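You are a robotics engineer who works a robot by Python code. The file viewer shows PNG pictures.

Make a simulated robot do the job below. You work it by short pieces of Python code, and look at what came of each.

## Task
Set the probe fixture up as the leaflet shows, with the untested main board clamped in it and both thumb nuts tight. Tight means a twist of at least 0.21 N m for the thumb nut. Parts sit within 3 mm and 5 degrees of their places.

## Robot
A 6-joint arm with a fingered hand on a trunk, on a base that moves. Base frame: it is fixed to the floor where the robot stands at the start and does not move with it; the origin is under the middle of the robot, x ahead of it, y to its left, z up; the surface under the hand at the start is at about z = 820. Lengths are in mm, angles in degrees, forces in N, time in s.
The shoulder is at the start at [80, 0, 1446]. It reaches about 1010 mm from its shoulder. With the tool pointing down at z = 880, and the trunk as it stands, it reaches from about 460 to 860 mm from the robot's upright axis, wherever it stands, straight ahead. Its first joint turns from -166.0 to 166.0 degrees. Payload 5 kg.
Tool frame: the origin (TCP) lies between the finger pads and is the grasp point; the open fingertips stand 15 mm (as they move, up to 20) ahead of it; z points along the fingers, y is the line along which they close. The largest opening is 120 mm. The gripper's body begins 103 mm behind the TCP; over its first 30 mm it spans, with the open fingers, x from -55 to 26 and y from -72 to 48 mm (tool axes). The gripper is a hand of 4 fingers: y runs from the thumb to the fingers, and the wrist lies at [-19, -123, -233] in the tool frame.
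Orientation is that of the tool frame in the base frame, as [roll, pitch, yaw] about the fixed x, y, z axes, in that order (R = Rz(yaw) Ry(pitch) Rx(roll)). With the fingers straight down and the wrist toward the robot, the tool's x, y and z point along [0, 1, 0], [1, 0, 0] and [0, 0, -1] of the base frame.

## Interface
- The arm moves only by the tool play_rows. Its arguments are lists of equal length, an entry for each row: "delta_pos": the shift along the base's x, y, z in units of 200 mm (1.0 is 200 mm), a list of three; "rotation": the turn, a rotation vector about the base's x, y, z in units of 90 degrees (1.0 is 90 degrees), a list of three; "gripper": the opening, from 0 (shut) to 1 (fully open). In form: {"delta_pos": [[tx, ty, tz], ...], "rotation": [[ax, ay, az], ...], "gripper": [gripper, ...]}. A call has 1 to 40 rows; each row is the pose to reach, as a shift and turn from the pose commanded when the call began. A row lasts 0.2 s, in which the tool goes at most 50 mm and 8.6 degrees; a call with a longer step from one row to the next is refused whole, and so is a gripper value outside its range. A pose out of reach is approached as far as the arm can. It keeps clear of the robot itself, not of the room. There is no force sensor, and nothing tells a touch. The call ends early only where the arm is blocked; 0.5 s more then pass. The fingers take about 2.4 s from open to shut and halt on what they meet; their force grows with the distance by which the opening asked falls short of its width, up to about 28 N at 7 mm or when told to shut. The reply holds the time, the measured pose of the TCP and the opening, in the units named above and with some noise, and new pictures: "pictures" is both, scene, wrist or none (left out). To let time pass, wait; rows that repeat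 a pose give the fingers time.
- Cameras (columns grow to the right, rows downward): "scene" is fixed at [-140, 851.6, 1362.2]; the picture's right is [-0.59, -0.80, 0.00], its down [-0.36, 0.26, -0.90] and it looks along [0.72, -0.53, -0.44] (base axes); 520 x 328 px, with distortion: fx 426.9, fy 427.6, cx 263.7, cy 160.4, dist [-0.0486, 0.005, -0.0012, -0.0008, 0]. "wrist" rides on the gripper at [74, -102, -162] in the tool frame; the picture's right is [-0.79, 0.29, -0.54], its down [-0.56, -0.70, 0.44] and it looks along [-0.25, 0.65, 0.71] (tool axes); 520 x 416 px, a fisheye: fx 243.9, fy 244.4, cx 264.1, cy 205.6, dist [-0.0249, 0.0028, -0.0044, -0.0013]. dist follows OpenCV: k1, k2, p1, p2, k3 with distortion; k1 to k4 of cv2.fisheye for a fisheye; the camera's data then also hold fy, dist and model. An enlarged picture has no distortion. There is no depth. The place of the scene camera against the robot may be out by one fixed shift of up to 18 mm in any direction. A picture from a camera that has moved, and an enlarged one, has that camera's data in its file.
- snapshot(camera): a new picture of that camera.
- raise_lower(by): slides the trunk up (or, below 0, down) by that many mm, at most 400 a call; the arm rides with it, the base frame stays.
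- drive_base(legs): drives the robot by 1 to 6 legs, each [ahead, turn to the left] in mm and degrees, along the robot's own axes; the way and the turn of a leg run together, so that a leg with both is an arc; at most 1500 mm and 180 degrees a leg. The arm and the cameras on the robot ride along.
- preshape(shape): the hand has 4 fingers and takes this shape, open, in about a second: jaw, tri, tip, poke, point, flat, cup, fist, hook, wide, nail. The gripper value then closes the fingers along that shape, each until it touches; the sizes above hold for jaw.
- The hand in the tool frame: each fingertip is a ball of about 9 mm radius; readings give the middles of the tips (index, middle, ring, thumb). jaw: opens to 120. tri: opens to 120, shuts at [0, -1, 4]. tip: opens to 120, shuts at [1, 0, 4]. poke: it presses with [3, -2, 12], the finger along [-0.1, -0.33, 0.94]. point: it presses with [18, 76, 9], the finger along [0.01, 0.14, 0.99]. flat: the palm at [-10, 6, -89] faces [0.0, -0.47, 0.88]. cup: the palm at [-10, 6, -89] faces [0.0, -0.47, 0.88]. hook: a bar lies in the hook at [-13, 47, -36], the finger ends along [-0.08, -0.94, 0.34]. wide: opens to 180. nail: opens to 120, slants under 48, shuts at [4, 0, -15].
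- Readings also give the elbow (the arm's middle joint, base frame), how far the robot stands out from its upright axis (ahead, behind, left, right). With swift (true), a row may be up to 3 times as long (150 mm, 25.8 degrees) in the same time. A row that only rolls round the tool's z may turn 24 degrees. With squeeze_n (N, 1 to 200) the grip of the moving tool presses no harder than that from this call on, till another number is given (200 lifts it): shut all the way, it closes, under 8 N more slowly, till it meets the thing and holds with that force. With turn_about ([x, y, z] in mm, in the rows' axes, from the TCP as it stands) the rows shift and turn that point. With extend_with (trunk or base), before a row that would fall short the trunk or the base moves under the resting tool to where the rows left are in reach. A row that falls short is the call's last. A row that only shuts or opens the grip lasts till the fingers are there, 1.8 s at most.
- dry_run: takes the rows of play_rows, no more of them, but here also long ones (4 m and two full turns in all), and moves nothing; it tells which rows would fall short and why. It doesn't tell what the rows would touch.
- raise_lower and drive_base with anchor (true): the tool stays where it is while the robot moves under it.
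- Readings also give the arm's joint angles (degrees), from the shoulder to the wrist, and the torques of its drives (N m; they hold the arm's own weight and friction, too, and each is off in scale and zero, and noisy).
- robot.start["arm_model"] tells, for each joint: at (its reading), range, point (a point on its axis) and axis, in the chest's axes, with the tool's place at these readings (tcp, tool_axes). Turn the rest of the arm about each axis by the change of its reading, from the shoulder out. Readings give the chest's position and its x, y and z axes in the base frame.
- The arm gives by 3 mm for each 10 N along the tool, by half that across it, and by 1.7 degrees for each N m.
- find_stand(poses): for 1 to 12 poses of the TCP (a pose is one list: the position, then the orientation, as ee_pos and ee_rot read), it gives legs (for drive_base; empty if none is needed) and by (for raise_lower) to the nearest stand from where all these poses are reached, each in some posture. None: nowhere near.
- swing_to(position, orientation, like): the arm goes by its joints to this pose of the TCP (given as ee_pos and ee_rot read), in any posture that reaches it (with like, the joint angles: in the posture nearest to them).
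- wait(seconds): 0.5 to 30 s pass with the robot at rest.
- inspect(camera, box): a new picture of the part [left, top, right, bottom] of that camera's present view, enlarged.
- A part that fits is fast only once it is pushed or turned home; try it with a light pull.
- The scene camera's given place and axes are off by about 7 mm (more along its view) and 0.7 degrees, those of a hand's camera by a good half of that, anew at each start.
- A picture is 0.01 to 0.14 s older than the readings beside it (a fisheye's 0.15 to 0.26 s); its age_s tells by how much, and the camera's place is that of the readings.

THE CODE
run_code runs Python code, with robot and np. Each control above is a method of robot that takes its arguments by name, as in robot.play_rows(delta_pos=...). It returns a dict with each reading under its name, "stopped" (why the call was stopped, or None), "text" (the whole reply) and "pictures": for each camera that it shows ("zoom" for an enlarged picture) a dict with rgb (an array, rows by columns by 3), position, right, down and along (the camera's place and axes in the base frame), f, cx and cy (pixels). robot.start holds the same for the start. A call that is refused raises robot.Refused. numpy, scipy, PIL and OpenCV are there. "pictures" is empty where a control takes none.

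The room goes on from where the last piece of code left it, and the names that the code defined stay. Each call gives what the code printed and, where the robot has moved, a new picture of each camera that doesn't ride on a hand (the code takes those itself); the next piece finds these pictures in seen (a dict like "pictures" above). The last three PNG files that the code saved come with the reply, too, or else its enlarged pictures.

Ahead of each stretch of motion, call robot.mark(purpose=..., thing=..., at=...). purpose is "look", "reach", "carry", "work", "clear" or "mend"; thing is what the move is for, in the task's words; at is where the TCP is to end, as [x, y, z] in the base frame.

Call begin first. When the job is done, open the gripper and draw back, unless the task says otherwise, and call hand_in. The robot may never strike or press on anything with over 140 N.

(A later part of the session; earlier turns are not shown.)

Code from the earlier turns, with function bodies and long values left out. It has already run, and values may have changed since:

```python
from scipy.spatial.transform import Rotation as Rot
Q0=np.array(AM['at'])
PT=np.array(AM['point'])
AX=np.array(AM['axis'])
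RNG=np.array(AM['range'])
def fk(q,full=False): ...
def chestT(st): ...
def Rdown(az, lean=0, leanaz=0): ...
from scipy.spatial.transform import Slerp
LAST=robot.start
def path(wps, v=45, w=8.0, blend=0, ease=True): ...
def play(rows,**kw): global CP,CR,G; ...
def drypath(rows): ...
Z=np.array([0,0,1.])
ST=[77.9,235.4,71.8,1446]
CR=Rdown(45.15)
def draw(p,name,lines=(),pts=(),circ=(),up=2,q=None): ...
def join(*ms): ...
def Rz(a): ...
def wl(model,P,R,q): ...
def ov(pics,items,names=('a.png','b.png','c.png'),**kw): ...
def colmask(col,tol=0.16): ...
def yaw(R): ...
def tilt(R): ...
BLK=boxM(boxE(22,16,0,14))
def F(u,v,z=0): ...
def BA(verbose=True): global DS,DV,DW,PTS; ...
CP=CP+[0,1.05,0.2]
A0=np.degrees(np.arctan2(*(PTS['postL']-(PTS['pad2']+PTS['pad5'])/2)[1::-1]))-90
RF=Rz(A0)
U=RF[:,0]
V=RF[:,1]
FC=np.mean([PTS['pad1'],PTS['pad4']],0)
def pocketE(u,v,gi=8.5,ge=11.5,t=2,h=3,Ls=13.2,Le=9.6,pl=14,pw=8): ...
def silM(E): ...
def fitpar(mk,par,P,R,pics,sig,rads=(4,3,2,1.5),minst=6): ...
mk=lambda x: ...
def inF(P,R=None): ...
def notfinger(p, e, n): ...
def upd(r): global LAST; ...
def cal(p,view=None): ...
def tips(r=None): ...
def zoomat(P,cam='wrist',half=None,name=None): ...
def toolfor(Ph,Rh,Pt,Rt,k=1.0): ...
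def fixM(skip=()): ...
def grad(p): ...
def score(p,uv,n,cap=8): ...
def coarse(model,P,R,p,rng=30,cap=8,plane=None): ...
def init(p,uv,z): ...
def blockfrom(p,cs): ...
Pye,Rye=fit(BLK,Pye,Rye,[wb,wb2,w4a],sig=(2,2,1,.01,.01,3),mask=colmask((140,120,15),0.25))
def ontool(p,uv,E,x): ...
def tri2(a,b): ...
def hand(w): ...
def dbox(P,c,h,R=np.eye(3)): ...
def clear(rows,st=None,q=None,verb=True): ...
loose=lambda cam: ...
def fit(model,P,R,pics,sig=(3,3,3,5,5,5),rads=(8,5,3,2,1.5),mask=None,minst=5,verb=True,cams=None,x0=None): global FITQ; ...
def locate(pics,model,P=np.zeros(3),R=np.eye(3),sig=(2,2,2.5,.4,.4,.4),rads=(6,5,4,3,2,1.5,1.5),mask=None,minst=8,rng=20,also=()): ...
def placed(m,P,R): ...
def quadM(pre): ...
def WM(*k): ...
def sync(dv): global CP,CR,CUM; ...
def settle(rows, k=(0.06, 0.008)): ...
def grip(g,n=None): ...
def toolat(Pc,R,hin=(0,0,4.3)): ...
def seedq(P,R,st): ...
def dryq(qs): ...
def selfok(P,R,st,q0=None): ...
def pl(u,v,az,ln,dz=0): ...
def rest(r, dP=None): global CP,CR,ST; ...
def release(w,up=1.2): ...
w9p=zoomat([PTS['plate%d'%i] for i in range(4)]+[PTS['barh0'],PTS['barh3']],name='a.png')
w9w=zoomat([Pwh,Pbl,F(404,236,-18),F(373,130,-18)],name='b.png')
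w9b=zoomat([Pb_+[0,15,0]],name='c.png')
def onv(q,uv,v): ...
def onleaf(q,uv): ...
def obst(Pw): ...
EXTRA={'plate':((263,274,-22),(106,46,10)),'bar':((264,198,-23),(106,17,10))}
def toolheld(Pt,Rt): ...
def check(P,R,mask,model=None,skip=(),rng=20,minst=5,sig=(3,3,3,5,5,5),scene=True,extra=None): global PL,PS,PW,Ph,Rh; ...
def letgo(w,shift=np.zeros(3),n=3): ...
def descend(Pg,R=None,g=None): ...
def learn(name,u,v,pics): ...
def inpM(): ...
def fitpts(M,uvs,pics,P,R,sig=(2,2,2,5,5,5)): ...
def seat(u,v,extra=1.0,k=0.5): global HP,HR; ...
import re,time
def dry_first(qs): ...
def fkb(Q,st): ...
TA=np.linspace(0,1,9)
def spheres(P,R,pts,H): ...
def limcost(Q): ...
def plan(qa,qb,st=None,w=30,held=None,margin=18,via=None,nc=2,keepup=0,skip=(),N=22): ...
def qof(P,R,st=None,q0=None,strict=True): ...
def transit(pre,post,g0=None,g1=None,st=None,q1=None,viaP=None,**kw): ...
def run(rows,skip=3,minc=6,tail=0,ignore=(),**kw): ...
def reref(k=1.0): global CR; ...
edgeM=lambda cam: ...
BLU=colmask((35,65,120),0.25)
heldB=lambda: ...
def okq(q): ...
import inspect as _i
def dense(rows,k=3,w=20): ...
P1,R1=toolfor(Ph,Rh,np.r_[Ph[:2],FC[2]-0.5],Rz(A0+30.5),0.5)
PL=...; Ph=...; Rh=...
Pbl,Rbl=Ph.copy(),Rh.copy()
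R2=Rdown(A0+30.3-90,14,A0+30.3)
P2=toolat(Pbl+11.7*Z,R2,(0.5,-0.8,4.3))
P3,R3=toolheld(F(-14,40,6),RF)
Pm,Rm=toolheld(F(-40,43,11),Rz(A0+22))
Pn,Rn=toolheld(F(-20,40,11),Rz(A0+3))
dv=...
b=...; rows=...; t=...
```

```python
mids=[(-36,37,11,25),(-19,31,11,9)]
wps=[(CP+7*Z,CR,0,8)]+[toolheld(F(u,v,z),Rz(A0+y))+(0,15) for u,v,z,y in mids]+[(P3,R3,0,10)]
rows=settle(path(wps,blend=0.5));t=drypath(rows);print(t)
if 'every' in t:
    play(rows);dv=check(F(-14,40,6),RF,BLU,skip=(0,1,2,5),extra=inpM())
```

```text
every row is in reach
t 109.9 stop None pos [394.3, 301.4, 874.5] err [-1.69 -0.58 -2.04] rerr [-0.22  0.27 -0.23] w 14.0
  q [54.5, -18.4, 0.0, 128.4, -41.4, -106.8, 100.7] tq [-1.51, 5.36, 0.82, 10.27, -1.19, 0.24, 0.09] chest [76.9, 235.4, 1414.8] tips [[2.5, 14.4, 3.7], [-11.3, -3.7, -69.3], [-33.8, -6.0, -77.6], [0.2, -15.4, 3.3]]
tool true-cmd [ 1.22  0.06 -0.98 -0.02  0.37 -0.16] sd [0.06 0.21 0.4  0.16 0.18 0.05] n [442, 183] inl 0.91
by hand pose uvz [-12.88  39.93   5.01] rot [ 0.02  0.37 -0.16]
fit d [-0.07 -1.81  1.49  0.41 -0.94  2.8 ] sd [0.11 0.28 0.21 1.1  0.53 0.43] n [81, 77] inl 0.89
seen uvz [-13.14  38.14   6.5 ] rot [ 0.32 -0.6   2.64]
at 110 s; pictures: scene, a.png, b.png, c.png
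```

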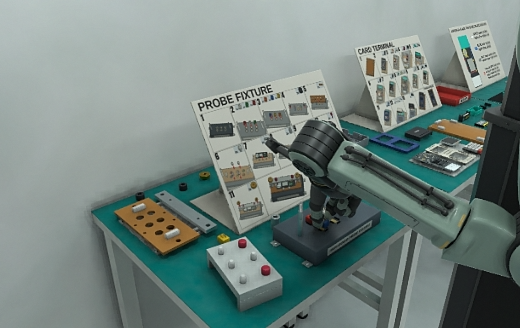

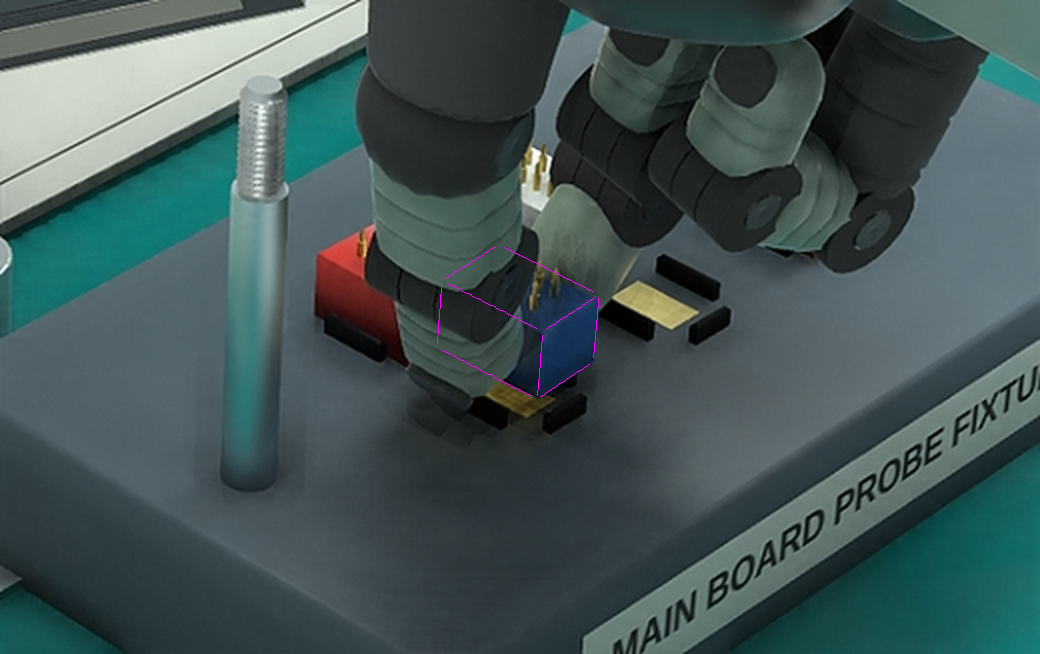

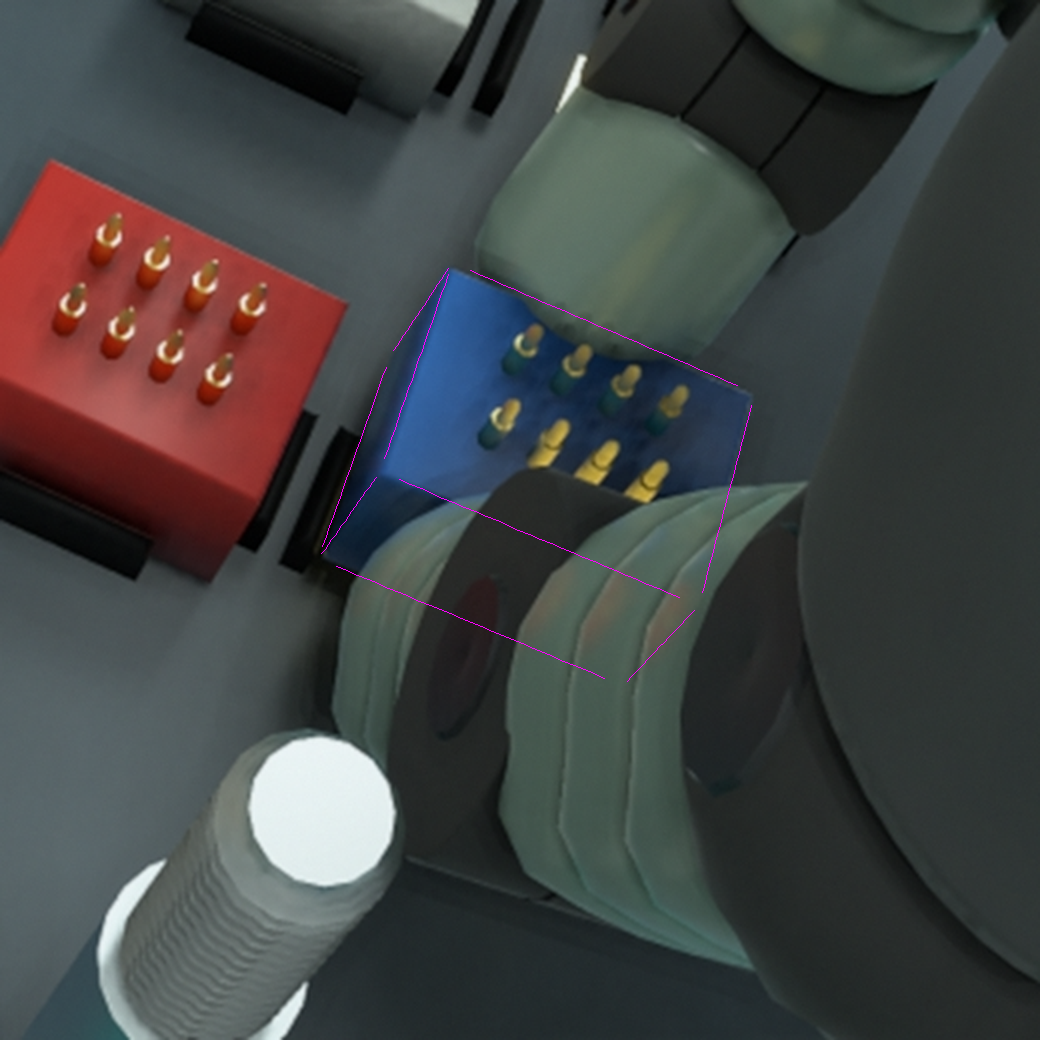

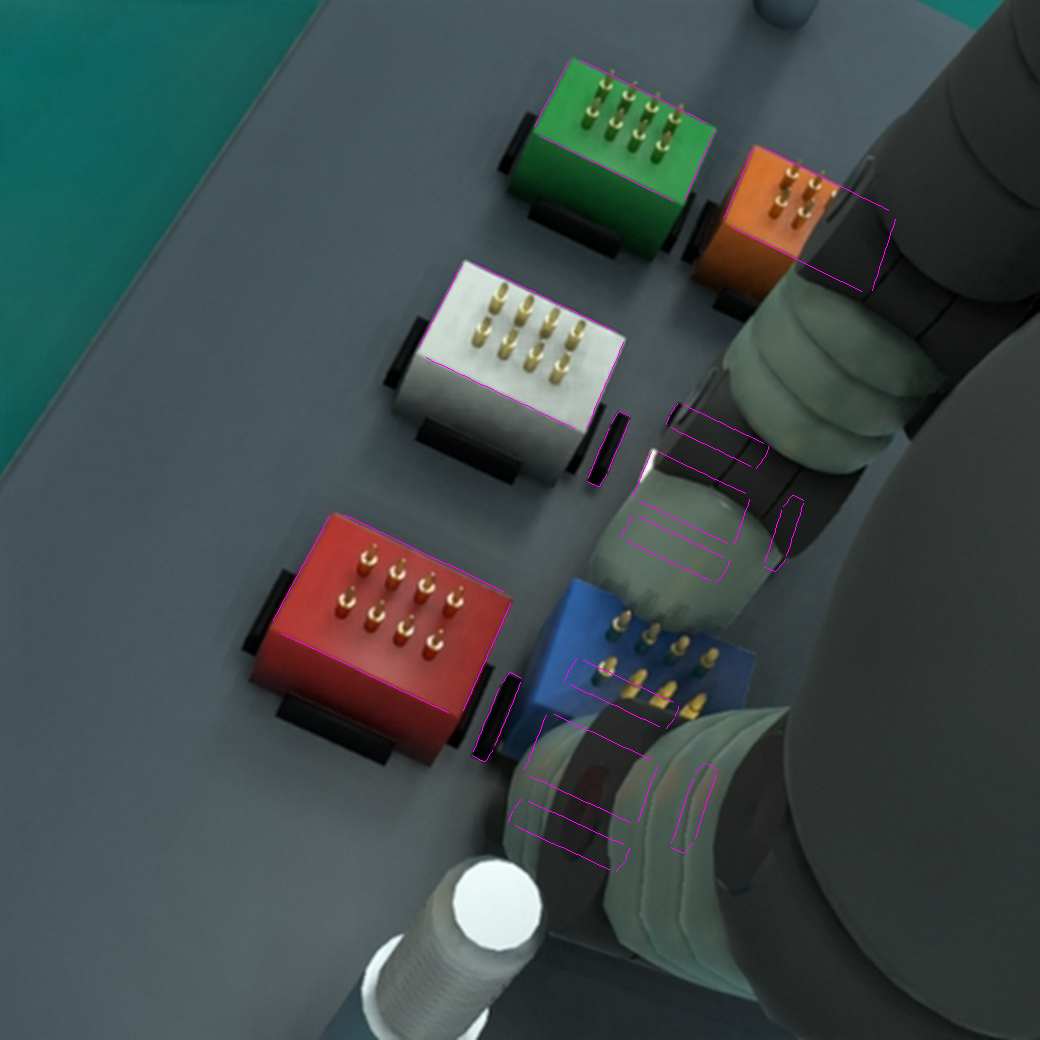

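```python
sync(dv);HP=CR.T@(Ph-CP);HR=CR.T@Rh
P1,R1=toolfor(Ph,Rh,F(-14,40,4.3),RF,0.5)
rows=settle([(P1,R1,0)]);t=drypath(rows+[(P1-5.5*Z,R1,0)]);print(t)
if 'every' in t:
    play(rows);dv=check(F(-14,40,4.3),RF,BLU,skip=(0,1,2,5),extra=inpM(),sig=(1,1,1,1.5,1.5,2))
```

```text
every row is in reach
t 110.6 stop None pos [395.2, 303.2, 874.0] err [-1.07 -0.7   0.64] rerr [-0.32 -0.3   0.  ] w 14.0
  q [53.7, -17.3, 0.0, 127.3, -42.1, -109.1, 103.0] tq [-2.24, 5.4, 0.69, 9.84, -1.36, 0.12, 0.07] chest [77.0, 235.5, 1414.8] tips [[2.5, 14.4, 3.7], [-11.3, -3.7, -69.3], [-33.8, -6.0, -77.6], [0.2, -15.4, 3.3]]
tool true-cmd [ 0.55 -0.07  1.04 -0.2   0.2   0.41] sd [0.05 0.24 0.43 0.15 0.16 0.05] n [466, 198] inl 0.92
by hand pose uvz [-13.51  39.84   5.34] rot [-0.03 -0.09  0.41]
fit d [ 0.11 -0.23 -0.28 -0.24 -0.52  0.07] sd [0.11 0.22 0.26 0.84 0.51 0.44] n [73, 78] inl 0.94
seen uvz [-13.42  39.6    5.06] rot [-0.32 -0.58  0.48]
at 111 s; pictures: scene, a.png, b.png, c.png
```

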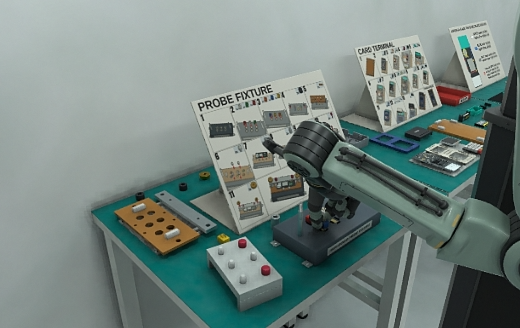

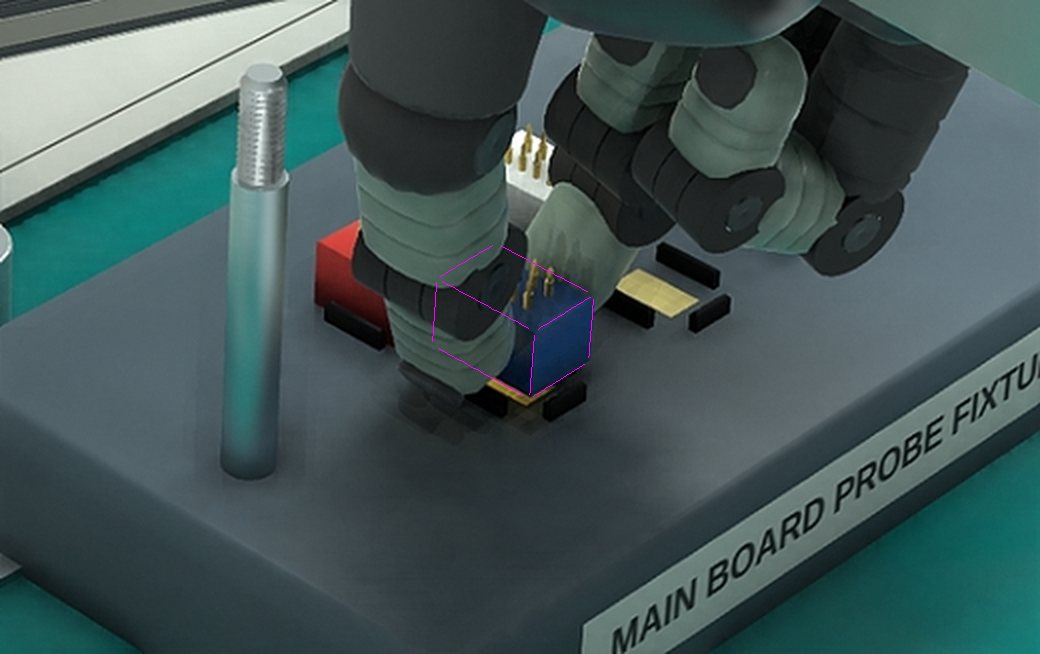

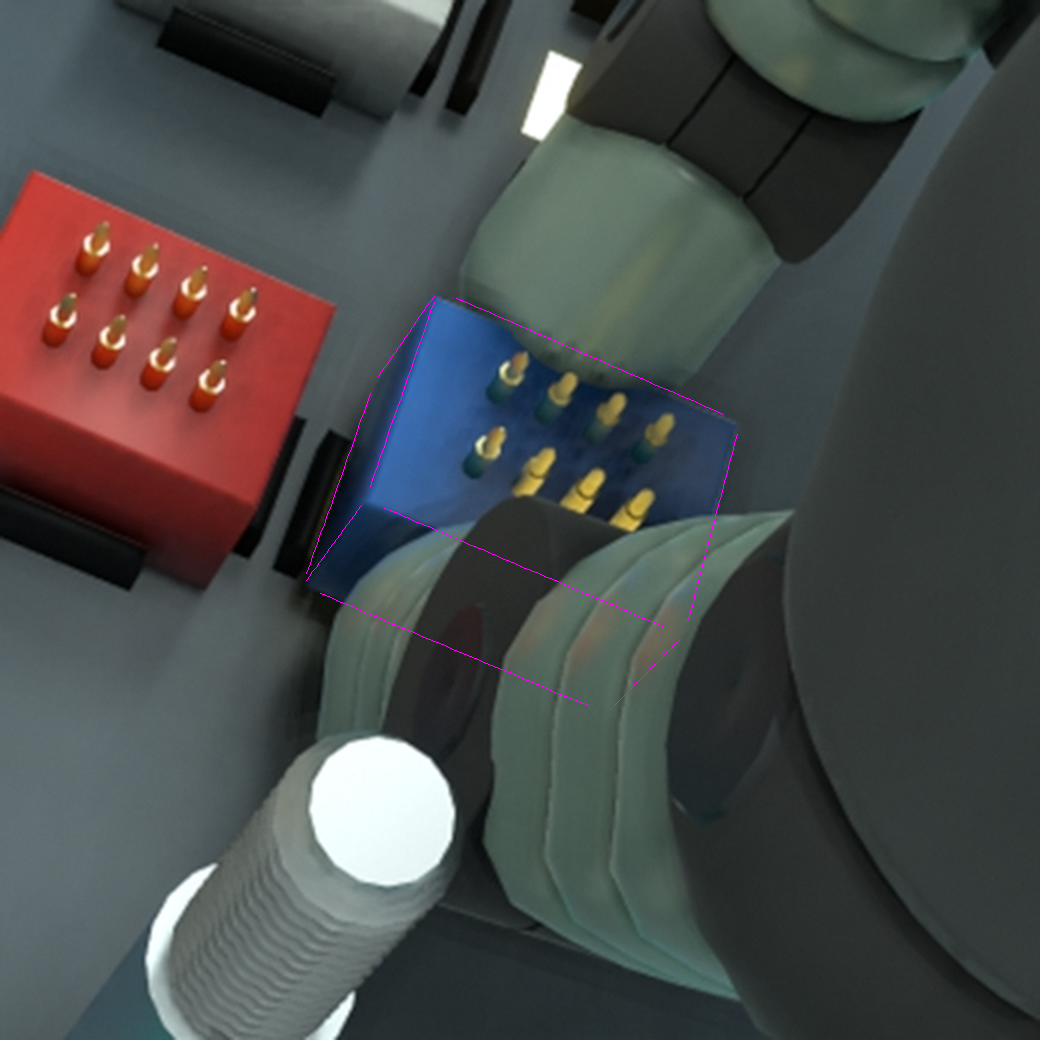

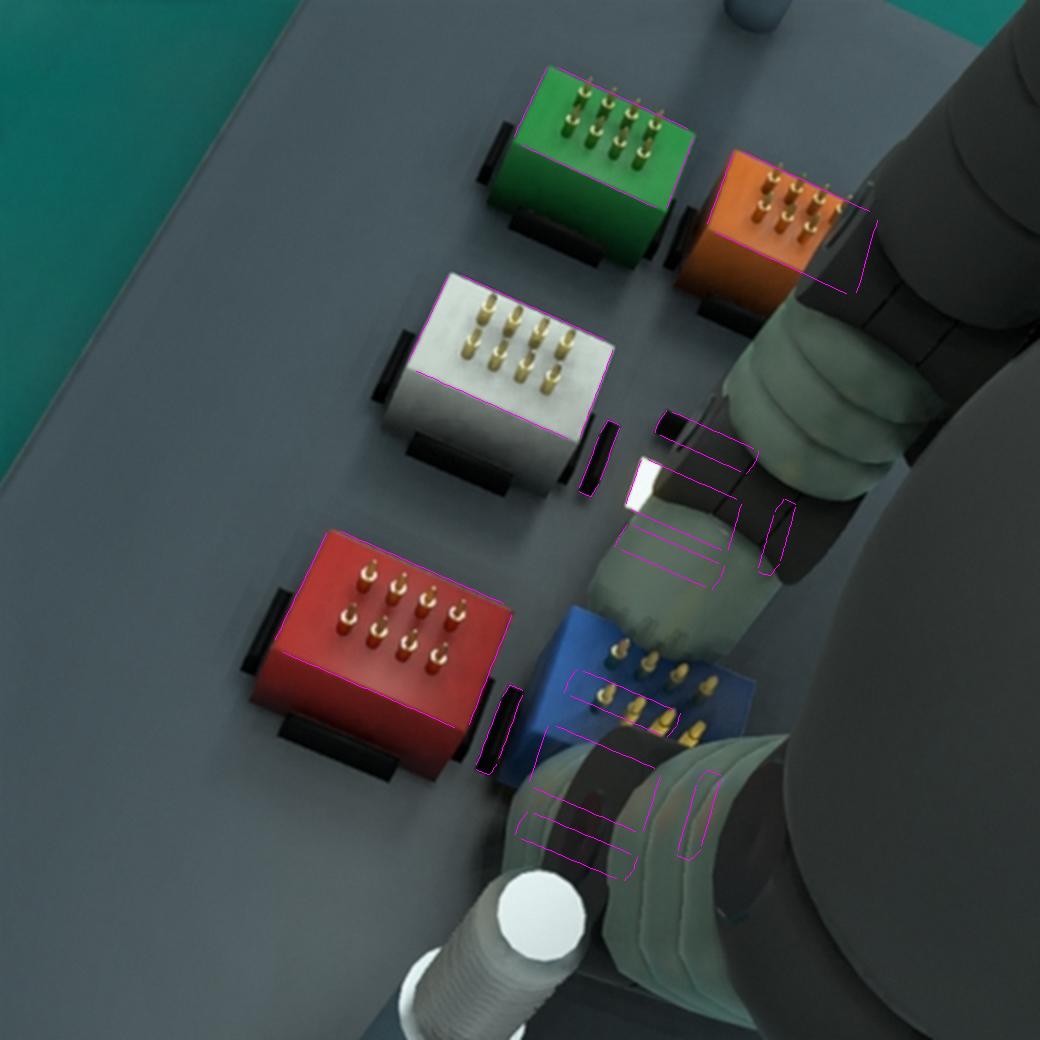

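```python
sync(dv);seat(-14.05,39.9,extra=0.8,k=0.3)
dv=check(F(-14,40,0),RF,BLU,skip=(0,1,2,3,5),extra=inpM(),sig=(1,1,2,3,3,2))
```

```text
t 111.7 stop None pos [394.1, 304.2, 869.4] err [-2.12  0.14  0.85] rerr [ 0.18 -0.36 -0.24] w 14.0
  q [53.9, -17.2, 0.0, 126.6, -41.6, -108.9, 103.6] tq [-1.26, 4.03, 0.72, 8.5, -0.71, -0.14, 0.02] chest [76.6, 235.4, 1414.9] tips [[2.5, 14.4, 3.7], [-11.3, -3.7, -69.3], [-32.8, -4.6, -77.8], [1.3, -14.7, 3.3]]
tool true-cmd [-0.27 -0.06  1.29  0.13  0.06 -0.39] sd [0.05 0.27 0.46 0.16 0.17 0.06] n [451, 140] inl 0.90
by hand pose uvz [-14.35  39.9    0.49] rot [-0.1  -0.36 -0.4 ]
fit d [ 0.21 -0.07 -0.53  0.72  0.25 -1.05] sd [0.12 0.25 0.26 0.94 0.53 0.4 ] n [88, 61] inl 0.94
seen uvz [-14.14  39.81  -0.04] rot [ 0.64 -0.18 -1.45]
at 112 s; pictures: scene, a.png, b.png, c.png
```

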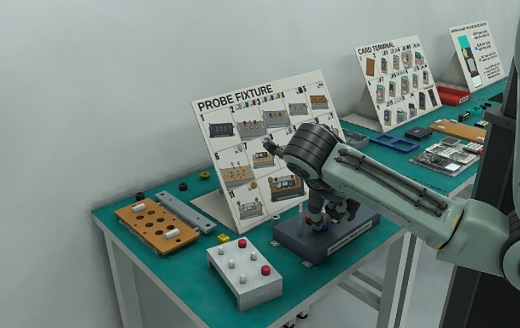

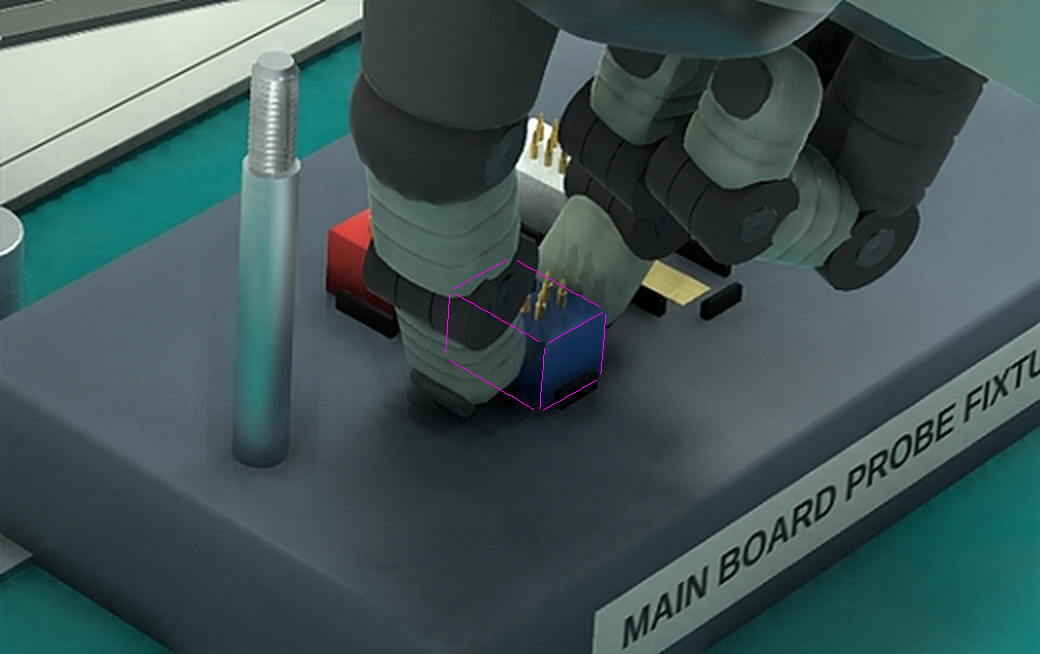

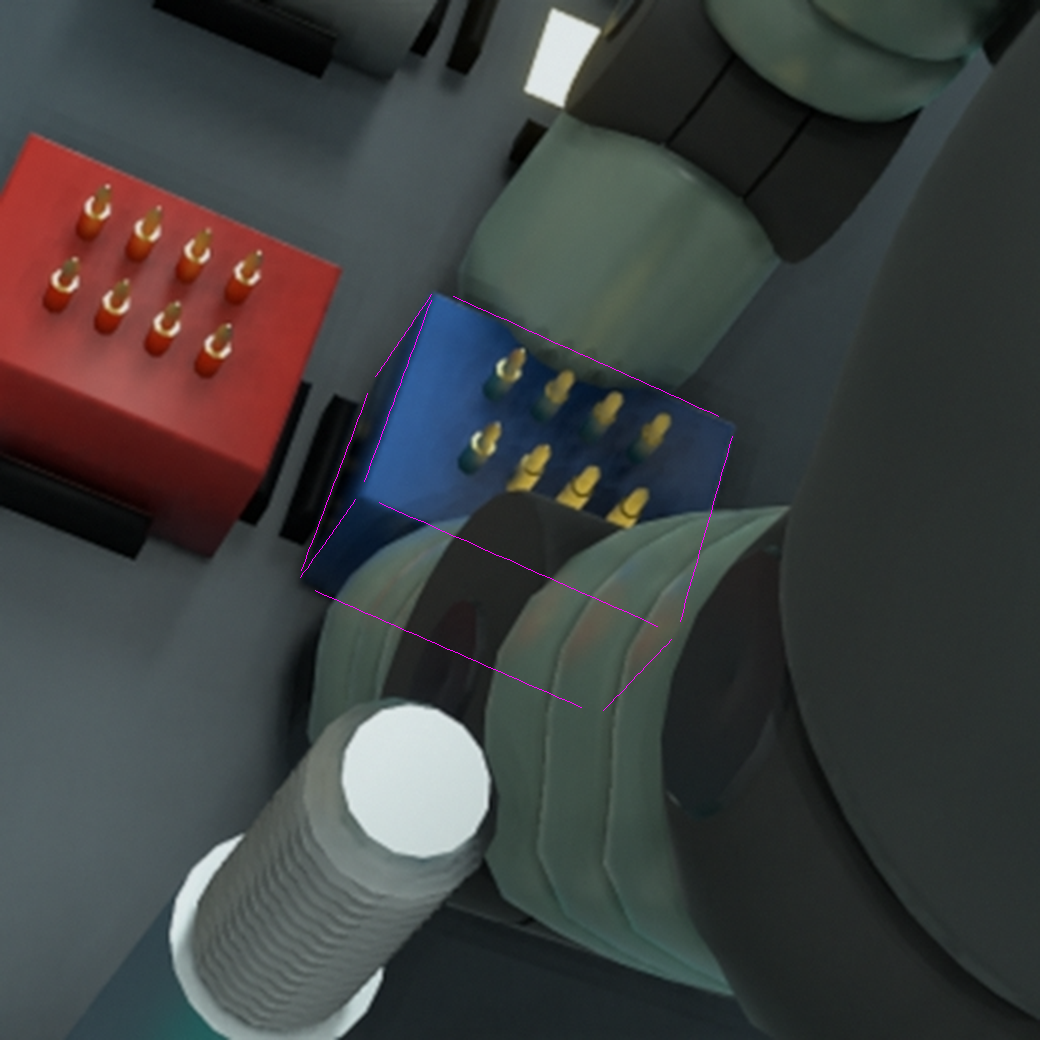

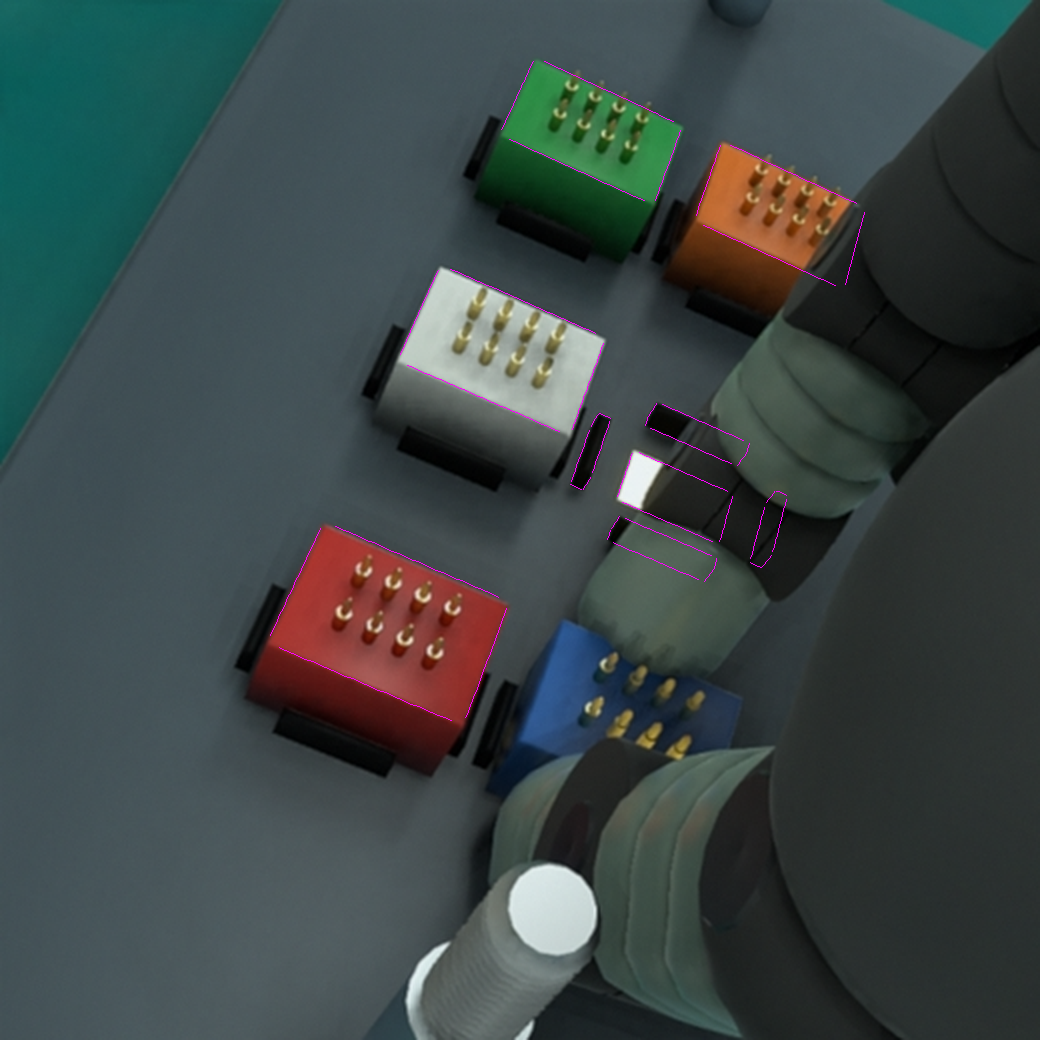

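```python
sync(dv);EXTRA['blue']=((-14,40,9),(11,8,10));yel=EXTRA.pop('yellow')
print(inF(Pye,Rye))
yaw=np.degrees(np.arctan2(Rye[1,0],Rye[0,0]))
for ln in (4,6,8,10,12):
    Rg=Rdown(yaw-90,ln,yaw);Pg=toolat(Pye+11.7*Z,Rg,(0.5,-0.8,4.3));q=qof(Pg,Rg,strict=False)
    print(ln,selfok(Pg,Rg,ST),{k:v for k,v in clear([(Pg,Rg,26/120)],q=q,verb=False)[0].items() if v[0]<20})
    P3,R3=pl(-14,0,-90,ln);print('   ',selfok(P3,R3,ST),selfok(P3+30*Z,R3,ST))
```

```text
uvz [123.04 193.84 -32.92] rot [ 0.    0.   -1.73]
4 IK 0.031 [  44.   13.    0.   90.  -37. -115.  110.] {'leaf': (2.6, 0, 4), 'rack': (13.8, 0, 54), 'table': (2.3, 0, 15)}
    ok [  66.  -14.    0.  126.  -40. -109.   86.] ok [  66.  -12.    0.  130.  -41. -113.   82.]
6 IK 0.006 [  44.   12.    0.   91.  -38. -115.  111.] {'leaf': (3.1, 0, 4), 'rack': (11.7, 0, 54), 'table': (2.3, 0, 15)}
    ok [  65.  -15.    0.  126.  -39. -107.   87.] ok [  65.  -14.    0.  130.  -41. -111.   83.]
8 ok [  43.   11.    0.   92.  -38. -114.  112.] {'leaf': (3.6, 0, 4), 'rack': (9.6, 0, 54), 'table': (2.3, 0, 15)}
    ok [  65.  -16.    0.  127.  -39. -105.   89.] ok [  65.  -15.    0.  131.  -41. -110.   85.]
10 ok [  43.   10.    0.   93.  -39. -113.  114.] {'leaf': (4.2, 0, 4), 'rack': (7.5, 0, 54), 'table': (2.3, 0, 15)}
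    ok [  65.  -18.    0.  128.  -39. -103.   91.] ok [  65.  -16.    0.  132.  -40. -108.   87.]
12 ok [  42.    9.    0.   94.  -40. -112.  115.] {'leaf': (4.7, 0, 4), 'rack': (5.4, 0, 54), 'table': (2.3, 0, 15)}
    ok [  64.  -19.    0.  128.  -39. -101.   93.] ok [  64.  -18.    0.  132.  -40. -106.   89.]
at 112 s; pictures: scene
```

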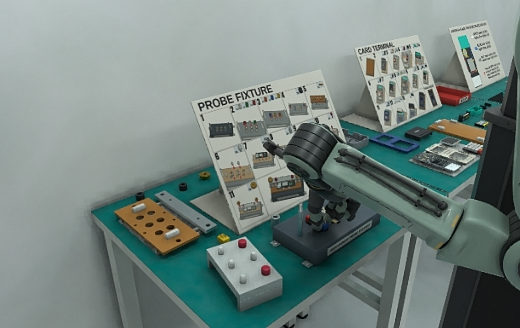

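```python
print(np.array(RNG));print(np.round(PT));print(np.round(AX,2));print(Q0)
for zt in (1416,1450,1480,1520):
  st=ST[:3]+[zt]
  for ln in (8,):
    Rg=Rdown(yaw-90,ln,yaw);Pg=toolat(Pye+11.7*Z,Rg,(0.5,-0.8,4.3));P3,R3=pl(-14,0,-90,ln)
    print(zt,[ (qof(P,R,st,strict=False).round()) for P,R in((Pg,Rg),(Pg+60*Z,Rg),(P3,R3),(P3+80*Z,R3))])
```

```text
[[-164.  164.]
 [ -66.  124.]
 [   0.    0.]
 [   2.  147.]
 [-164.  164.]
 [-115.  115.]
 [-172.  172.]]
[[  80.   -0.  105.]
 [  80.   -0.    0.]
 [ 116.   84.  -81.]
 [ 209.  303. -242.]
 [ 250.  398. -191.]
 [ 313.  547.  -25.]
 [ 355.  547.  -81.]]
[[ 0.    0.   -1.  ]
 [ 0.92 -0.39  0.  ]
 [ 0.    0.    0.  ]
 [ 0.92 -0.39  0.  ]
 [ 0.27  0.64  0.72]
 [ 0.56 -0.71  0.42]
 [ 0.6   0.   -0.8 ]]
[ -66.94   48.3     0.     87.44  -37.31 -114.04   44.69]
1416 [array([  43.,   11.,    0.,   92.,  -38., -114.,  112.]), array([  43.,   13.,    0.,  100.,  -42., -115.,  105.]), array([  65.,  -16.,    0.,  127.,  -39., -105.,   89.]), array([  65.,  -12.,    0.,  138.,  -43., -115.,   78.])]
1450 [array([  43.,   11.,    0.,   87.,  -37., -110.,  116.]), array([  43.,   12.,    0.,   96.,  -40., -115.,  110.]), array([  65.,  -17.,    0.,  122.,  -39., -101.,   93.]), array([  65.,  -14.,    0.,  133.,  -41., -112.,   83.])]
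1480 [array([  43.,   11.,    0.,   82.,  -36., -106.,  119.]), array([  43.,   11.,    0.,   92.,  -38., -114.,  113.]), array([ 65., -18.,   0., 117., -38., -97.,  96.]), array([  65.,  -16.,    0.,  129.,  -40., -108.,   87.])]
1520 [array([  43.,   12.,    0.,   74.,  -35., -100.,  123.]), array([  43.,   11.,    0.,   86.,  -37., -108.,  117.]), array([ 65., -18.,   0., 111., -38., -91., 100.]), array([  65.,  -17.,    0.,  124.,  -39., -102.,   92.])]
at 112 s; pictures: none, as the robot has not moved
```

```python
Tz,ptz,axz,_=fk(np.zeros(7),True);print(np.round(Tz,3));print(np.round(ptz,1));print(np.round(axz,3))
WOFF=Tz[:3,:3].T@(ptz[4]-Tz[:3,3]);print(WOFF)
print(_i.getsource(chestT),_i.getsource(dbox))
```

```text
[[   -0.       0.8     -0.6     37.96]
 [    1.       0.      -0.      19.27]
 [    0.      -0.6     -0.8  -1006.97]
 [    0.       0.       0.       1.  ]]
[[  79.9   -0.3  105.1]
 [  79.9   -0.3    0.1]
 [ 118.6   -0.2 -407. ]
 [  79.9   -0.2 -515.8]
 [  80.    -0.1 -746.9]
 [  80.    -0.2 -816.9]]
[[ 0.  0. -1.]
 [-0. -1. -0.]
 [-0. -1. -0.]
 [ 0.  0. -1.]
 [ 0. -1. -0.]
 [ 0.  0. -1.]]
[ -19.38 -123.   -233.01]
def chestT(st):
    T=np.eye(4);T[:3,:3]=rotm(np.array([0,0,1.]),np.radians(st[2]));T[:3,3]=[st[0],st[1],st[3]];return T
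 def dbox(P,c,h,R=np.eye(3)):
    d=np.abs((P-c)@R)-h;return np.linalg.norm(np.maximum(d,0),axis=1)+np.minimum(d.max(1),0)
at 112 s; pictures: none, as the robot has not moved
```

```python
L1=np.hypot(38.7,407.1);L2=np.hypot(38.6,339.9);O1=np.degrees(np.arctan2(38.7,407.1));O2=np.degrees(np.arctan2(-38.6,339.9))
def aik(P,R,S,back=False,flip=False):
    # S: (n,4) stands [x,y,heading,z]; returns Q (n,7), ok, elbow, shoulder
    S=np.atleast_2d(np.array(S,float));h=np.radians(S[:,2]);Wr=np.array(P)+R@WOFF;sh=np.c_[S[:,0]+79.9*np.cos(h),S[:,1]+79.9*np.sin(h),S[:,3]]
    d=Wr-sh;a=np.arctan2(d[:,1],d[:,0]);r=np.hypot(d[:,0],d[:,1]);D=np.hypot(r,d[:,2])
    if back: a=a+np.pi;r=-r
    c=(D**2-L1**2-L2**2)/(2*L1*L2);ok=np.abs(c)<1;b=np.arccos(np.clip(c,-1,1));t1=np.arctan2(r,-d[:,2])-np.arctan2(L2*np.sin(b),L1+L2*np.cos(b))
    j1=-(np.degrees(a-h)+180)%360-180;j1=(-np.degrees(a-h)+180)%360-180;j2=np.degrees(t1)-O1;j4=np.degrees(t1+b)-O2-j2
    Ra=Rot.from_euler('ZY',np.c_[a,-np.radians(j2+j4)]).as_matrix();M=np.einsum('nji,jk->nik',Ra,R@Tz[:3,:3].T)
    j6=np.arccos(np.clip(M[:,2,2],-1,1));j5=np.arctan2(M[:,1,2],M[:,0,2]);j7=np.arctan2(M[:,2,1],-M[:,2,0])
    if flip: j6=-j6;j5=j5+np.pi;j7=j7+np.pi
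    w=lambda x:(-np.degrees(x)+180)%360-180
    Q=np.c_[j1,j2,0*j1,j4,w(j5),w(j6),w(j7)];el=sh+L1*np.c_[np.sin(t1)*np.cos(a),np.sin(t1)*np.sin(a),-np.cos(t1)]
    return Q,ok,el,sh,Wr
print(aik(CP,CR,[ST])[0].round(1),LAST['joint angles'])
def qmargin(Q,ok):
    a=np.abs(Q[:,0]);m=np.min([120-a,Q[:,1]-np.interp(a,[0,20,35,45,52,57,58.5],[-16,-14,-16,-18.5,-20.5,-23,-64]),115-np.abs(Q[:,5]),147-Q[:,3],Q[:,3]-10,164-np.abs(Q[:,4]),172-np.abs(Q[:,6]),124-Q[:,1]],0)
    return np.where(ok,m,-99)
def handclear(P,R,w,skip=('table','base'),H=None):
    H=hand(w) if H is None else H;o=obst(H[:,:3]@R.T+P);return {k:round(float((d-H[:,3]).min()),1) for k,d in o.items() if k not in skip}
def armclear(el,sh,Wr):
    A=np.concatenate([el[:,None]*(1-TA)[None,:,None]+Wr[None,None]*TA[None,:,None],(el*0.7+sh*0.3)[:,None]],1);rad=np.r_[78*(1-TA)+48*TA,78]
    o=obst(A.reshape(-1,3));return np.min([(o[k].reshape(len(el),-1)-rad).min(1) for k in('leaf','wall','leafsup','postL','postR','table','leaf2','rack')],0)
def standF(u,v,hd,z): P=F(u,v);return [P[0],P[1],A0+hd,z]
def feas(P,R,S,back=False,flip=False):
    Q,ok,el,sh,Wr=aik(P,R,S,back,flip);m=qmargin(Q,ok);c=np.full(len(m),-99.);i=m>-5
    if i.any(): c[i]=armclear(el[i],sh[i],Wr)
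    return np.minimum(m,c/2)
print(inF(np.r_[ST[:2],0]),ST[2]-A0)
# hand clearance for the two black spacers
for nm,(u,v) in (('b1',(404,236)),('b2',(373.5,129.5))):
    for az in (-110,-90,-70,-50,-30,0,30,60,90):
        o=[]
        for ln in (-24,-12,0,12,24):
            R=Rdown(A0+az,ln,A0+az+90);P=toolat(F(u,v,-33.3+11.5),R);c=handclear(P,R,30);k=min(c,key=c.get);o.append('%d:%s %.0f'%(ln,k,c[k]))
        print(nm,az,o)
```

```text
[[  54.4  -16.8    0.   126.3  -41.4 -109.1  103. ]] [53.9, -17.2, 0.0, 126.6, -41.6, -108.9, 103.6]
uvz [-339.13    6.4  -854.79] 74.07855202278648
b1 -110 ['-24:wall -159', '-12:wall -130', '0:wall -96', '12:wall -59', '24:wall -20']
b1 -90 ['-24:wall -129', '-12:wall -98', '0:wall -62', '12:wall -23', '24:plate 10']
b1 -70 ['-24:wall -82', '-12:wall -53', '0:wall -19', '12:plate 10', '24:plate 6']
b1 -50 ['-24:wall -33', '-12:wall -18', '0:wall -3', '12:plate 2', '24:plate -1']
b1 -30 ['-24:wall -29', '-12:wall -19', '0:wall -10', '12:wall -5', '24:plate -5']
b1 0 ['-24:wall -12', '-12:wall -12', '0:wall -12', '12:leaf -20', '24:leaf -17']
b1 30 ['-24:wall -11', '-12:wall -18', '0:wall -24', '12:wall -34', '24:wall -43']
b1 60 ['-24:leaf -22', '-12:wall -11', '0:wall -25', '12:wall -43', '24:wall -59']
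b1 90 ['-24:plate 12', '-12:wall 7', '0:wall -23', '12:wall -72', '24:wall -118']
b2 -110 ['-24:wall -128', '-12:wall -99', '0:wall -65', '12:wall -28', '24:bar 8']
b2 -90 ['-24:wall -99', '-12:wall -68', '0:wall -32', '12:wall 8', '24:bar 8']
b2 -70 ['-24:wall -52', '-12:wall -22', '0:bar 11', '12:bar 12', '24:leaf -6']
b2 -50 ['-24:wall -3', '-12:wall 12', '0:leaf 15', '12:leaf -23', '24:leaf -39']
b2 -30 ['-24:wall 2', '-12:wall 11', '0:leaf -22', '12:leaf -43', '24:leaf -43']
b2 0 ['-24:leaf 9', '-12:leaf -36', '0:leaf -43', '12:leaf -47', '24:leaf -44']
b2 30 ['-24:leaf -45', '-12:leaf -45', '0:leaf -34', '12:leaf -11', '24:wall -12']
b2 60 ['-24:leaf -43', '-12:leaf -29', '0:leafsup -16', '12:wall -12', '24:wall -28']
b2 90 ['-24:leaf -12', '-12:leaf 7', '0:wall 8', '12:wall -41', '24:wall -87']
at 112 s; pictures: none, as the robot has not moved
```

```python
FEET=[(-335,388),(-126,548),(-80,322),(-80,-330),(-80,-390)]
def grid(us,vs,hs,zs):
    Gd=np.array([(u,v,h,z) for u in us for v in vs for h in hs for z in zs],float)
    ok=np.min([np.hypot(Gd[:,0]-a,Gd[:,1]-b) for a,b in FEET],0)>335
    h=np.radians(Gd[:,2]);colu=np.max([Gd[:,0]+x*np.cos(h)-y*np.sin(h) for x in(-65,-200) for y in(-95,95)],0);ok&=(colu<-150)&(Gd[:,0]<-150)
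    Gd=Gd[ok];S=np.c_[FC[:2]+Gd[:,:1]*U[:2]+Gd[:,1:2]*V[:2],Gd[:,2]+A0,Gd[:,3]];return Gd,S
def best_of(cands,S,both=False):
    # cands: list of (label,[poses]); returns best margin and label index for each stand
    Ms=np.array([np.min([feas(P,R,S) for P,R in ps],0) for lb,ps in cands]);return Ms.max(0),Ms.argmax(0)
def gc(u,v,zs,azs,ln,w=30,minc=7,skip=('table','base')):
    out=[]
    for az in azs:
        R=Rdown(A0+az,ln,A0+az+90);ps=[(toolat(F(u,v,z),R),R) for z in zs]
        if min(min(handclear(P,R,w,skip).values()) for P,R in ps)>=minc: out.append(((az,ln),ps))
    return out
Gd,S=grid(range(-380,-150,30),range(-60,200,30),range(0,121,15),range(1320,1562,40));print(len(Gd))
t0=time.time();zs=-21.8
def spacer(u,v,pv,sk):
    M=[];Lb=[]
    for ln in (8,12,16,20,24):
        c1=gc(u,v,[zs,zs+25],range(-100,-40,8),ln);c2=gc(0,pv,[12,97],range(-90,60,15),ln,skip=('table','base',sk))
        if not c1 or not c2: continue
        m1,i1=best_of(c1,S);m2,i2=best_of(c2,S);M.append(np.minimum(m1,m2));Lb.append([(c1[a][0],c2[b][0][0]) for a,b in zip(i1,i2)])
    M=np.array(M);k=M.argmax(0);return M.max(0),[Lb[k[i]][i] for i in range(len(S))]
m1,l1=spacer(404,236,92.2,'postL');m2,l2=spacer(373.5,129.5,-92.2,'postR');print(time.time()-t0)
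Rp=Rdown(A0-89);Rq=Rdown(A0)
mp=np.min([feas(F(263,274,z),Rp,S) for z in(-15,10)]+[feas(F(0,0,z),Rq,S) for z in(18,90)],0)
tot=np.min([m1,m2,mp],0)
for i in np.argsort(-tot)[:14]: print(Gd[i],round(tot[i],1),round(m1[i],1),l1[i],round(m2[i],1),l2[i],round(mp[i],1))
print('near the present stand')
for i in np.argsort(-(tot-0.03*np.hypot(Gd[:,0]+339,Gd[:,1]-6)-0.05*np.abs(Gd[:,2]-74)))[:8]: print(Gd[i],round(tot[i],1),round(m1[i],1),l1[i],round(m2[i],1),l2[i],round(mp[i],1))
```

```text
1190
2.3228728771209717
[-260.    0.   30. 1560.] 17.4 17.7 ((-68, 16), 30) 20.2 ((-100, 24), -60) 17.4
[-260.   30.   45. 1560.] 16.2 21.6 ((-76, 24), 0) 16.2 ((-92, 16), -60) 17.2
[-260.   30.   30. 1560.] 16.1 22.3 ((-76, 24), 15) 19.8 ((-100, 20), -60) 16.1
[-260.   30.   15. 1560.] 15.8 22.8 ((-76, 24), 15) 20.7 ((-100, 24), -45) 15.8
[-260.    0.   45. 1560.] 15.1 15.1 ((-68, 16), 30) 16.3 ((-92, 20), -60) 18.3
[-290.   30.   60. 1520.] 15.0 18.1 ((-68, 16), 15) 15.0 ((-84, 12), -60) 15.6
[-230.  -30.   30. 1560.] 14.8 20.6 ((-76, 24), 30) 15.1 ((-100, 20), -60) 14.8
[-290.   30.   45. 1520.] 13.6 19.6 ((-76, 24), 15) 15.5 ((-100, 20), -60) 13.6
[-230.    0.   15. 1560.] 13.5 20.6 ((-76, 24), 15) 15.1 ((-100, 20), -15) 13.5
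[-290.    0.   60. 1520.] 13.2 13.2 ((-68, 16), 30) 14.6 ((-92, 16), -60) 14.3
[-290.    0.   45. 1520.] 12.9 19.0 ((-76, 24), 15) 15.1 ((-100, 24), -60) 12.9
[-320.   30.   30. 1520.] 12.7 12.7 ((-68, 16), 30) 21.2 ((-92, 24), -30) 14.4
[-290.   30.   30. 1520.] 12.4 18.9 ((-76, 24), 15) 19.1 ((-100, 20), -30) 12.4
[-230.    0.   30. 1560.] 12.3 21.6 ((-76, 24), 15) 12.3 ((-92, 16), -60) 13.4
near the present stand
[-260.    0.   30. 1560.] 17.4 17.7 ((-68, 16), 30) 20.2 ((-100, 24), -60) 17.4
[-290.   30.   60. 1520.] 15.0 18.1 ((-68, 16), 15) 15.0 ((-84, 12), -60) 15.6
[-260.   30.   45. 1560.] 16.2 21.6 ((-76, 24), 0) 16.2 ((-92, 16), -60) 17.2
[-260.   30.   30. 1560.] 16.1 22.3 ((-76, 24), 15) 19.8 ((-100, 20), -60) 16.1
[-260.    0.   45. 1560.] 15.1 15.1 ((-68, 16), 30) 16.3 ((-92, 20), -60) 18.3
[-290.    0.   60. 1520.] 13.2 13.2 ((-68, 16), 30) 14.6 ((-92, 16), -60) 14.3
[-290.   30.   45. 1520.] 13.6 19.6 ((-76, 24), 15) 15.5 ((-100, 20), -60) 13.6
[-260.   30.   15. 1560.] 15.8 22.8 ((-76, 24), 15) 20.7 ((-100, 24), -45) 15.8
at 112 s; pictures: none, as the robot has not moved
```

```python
for p,n in((w9b,'a.png'),(w9p,'b.png'),(w9w,'c.png')):
    draw(p,n,pts=[F(380,-185,-21)]);print(inF(cal(p)['position']),p['rgb'].shape,p['f'])
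```

```text
uvz [380.47 314.14 284.17] (520, 520, 3) 1578.6
uvz [380.47 314.14 284.17] (520, 520, 3) 473.0
uvz [380.47 314.14 284.17] (520, 520, 3) 775.0
at 112 s; pictures: a.png, b.png, c.png
```

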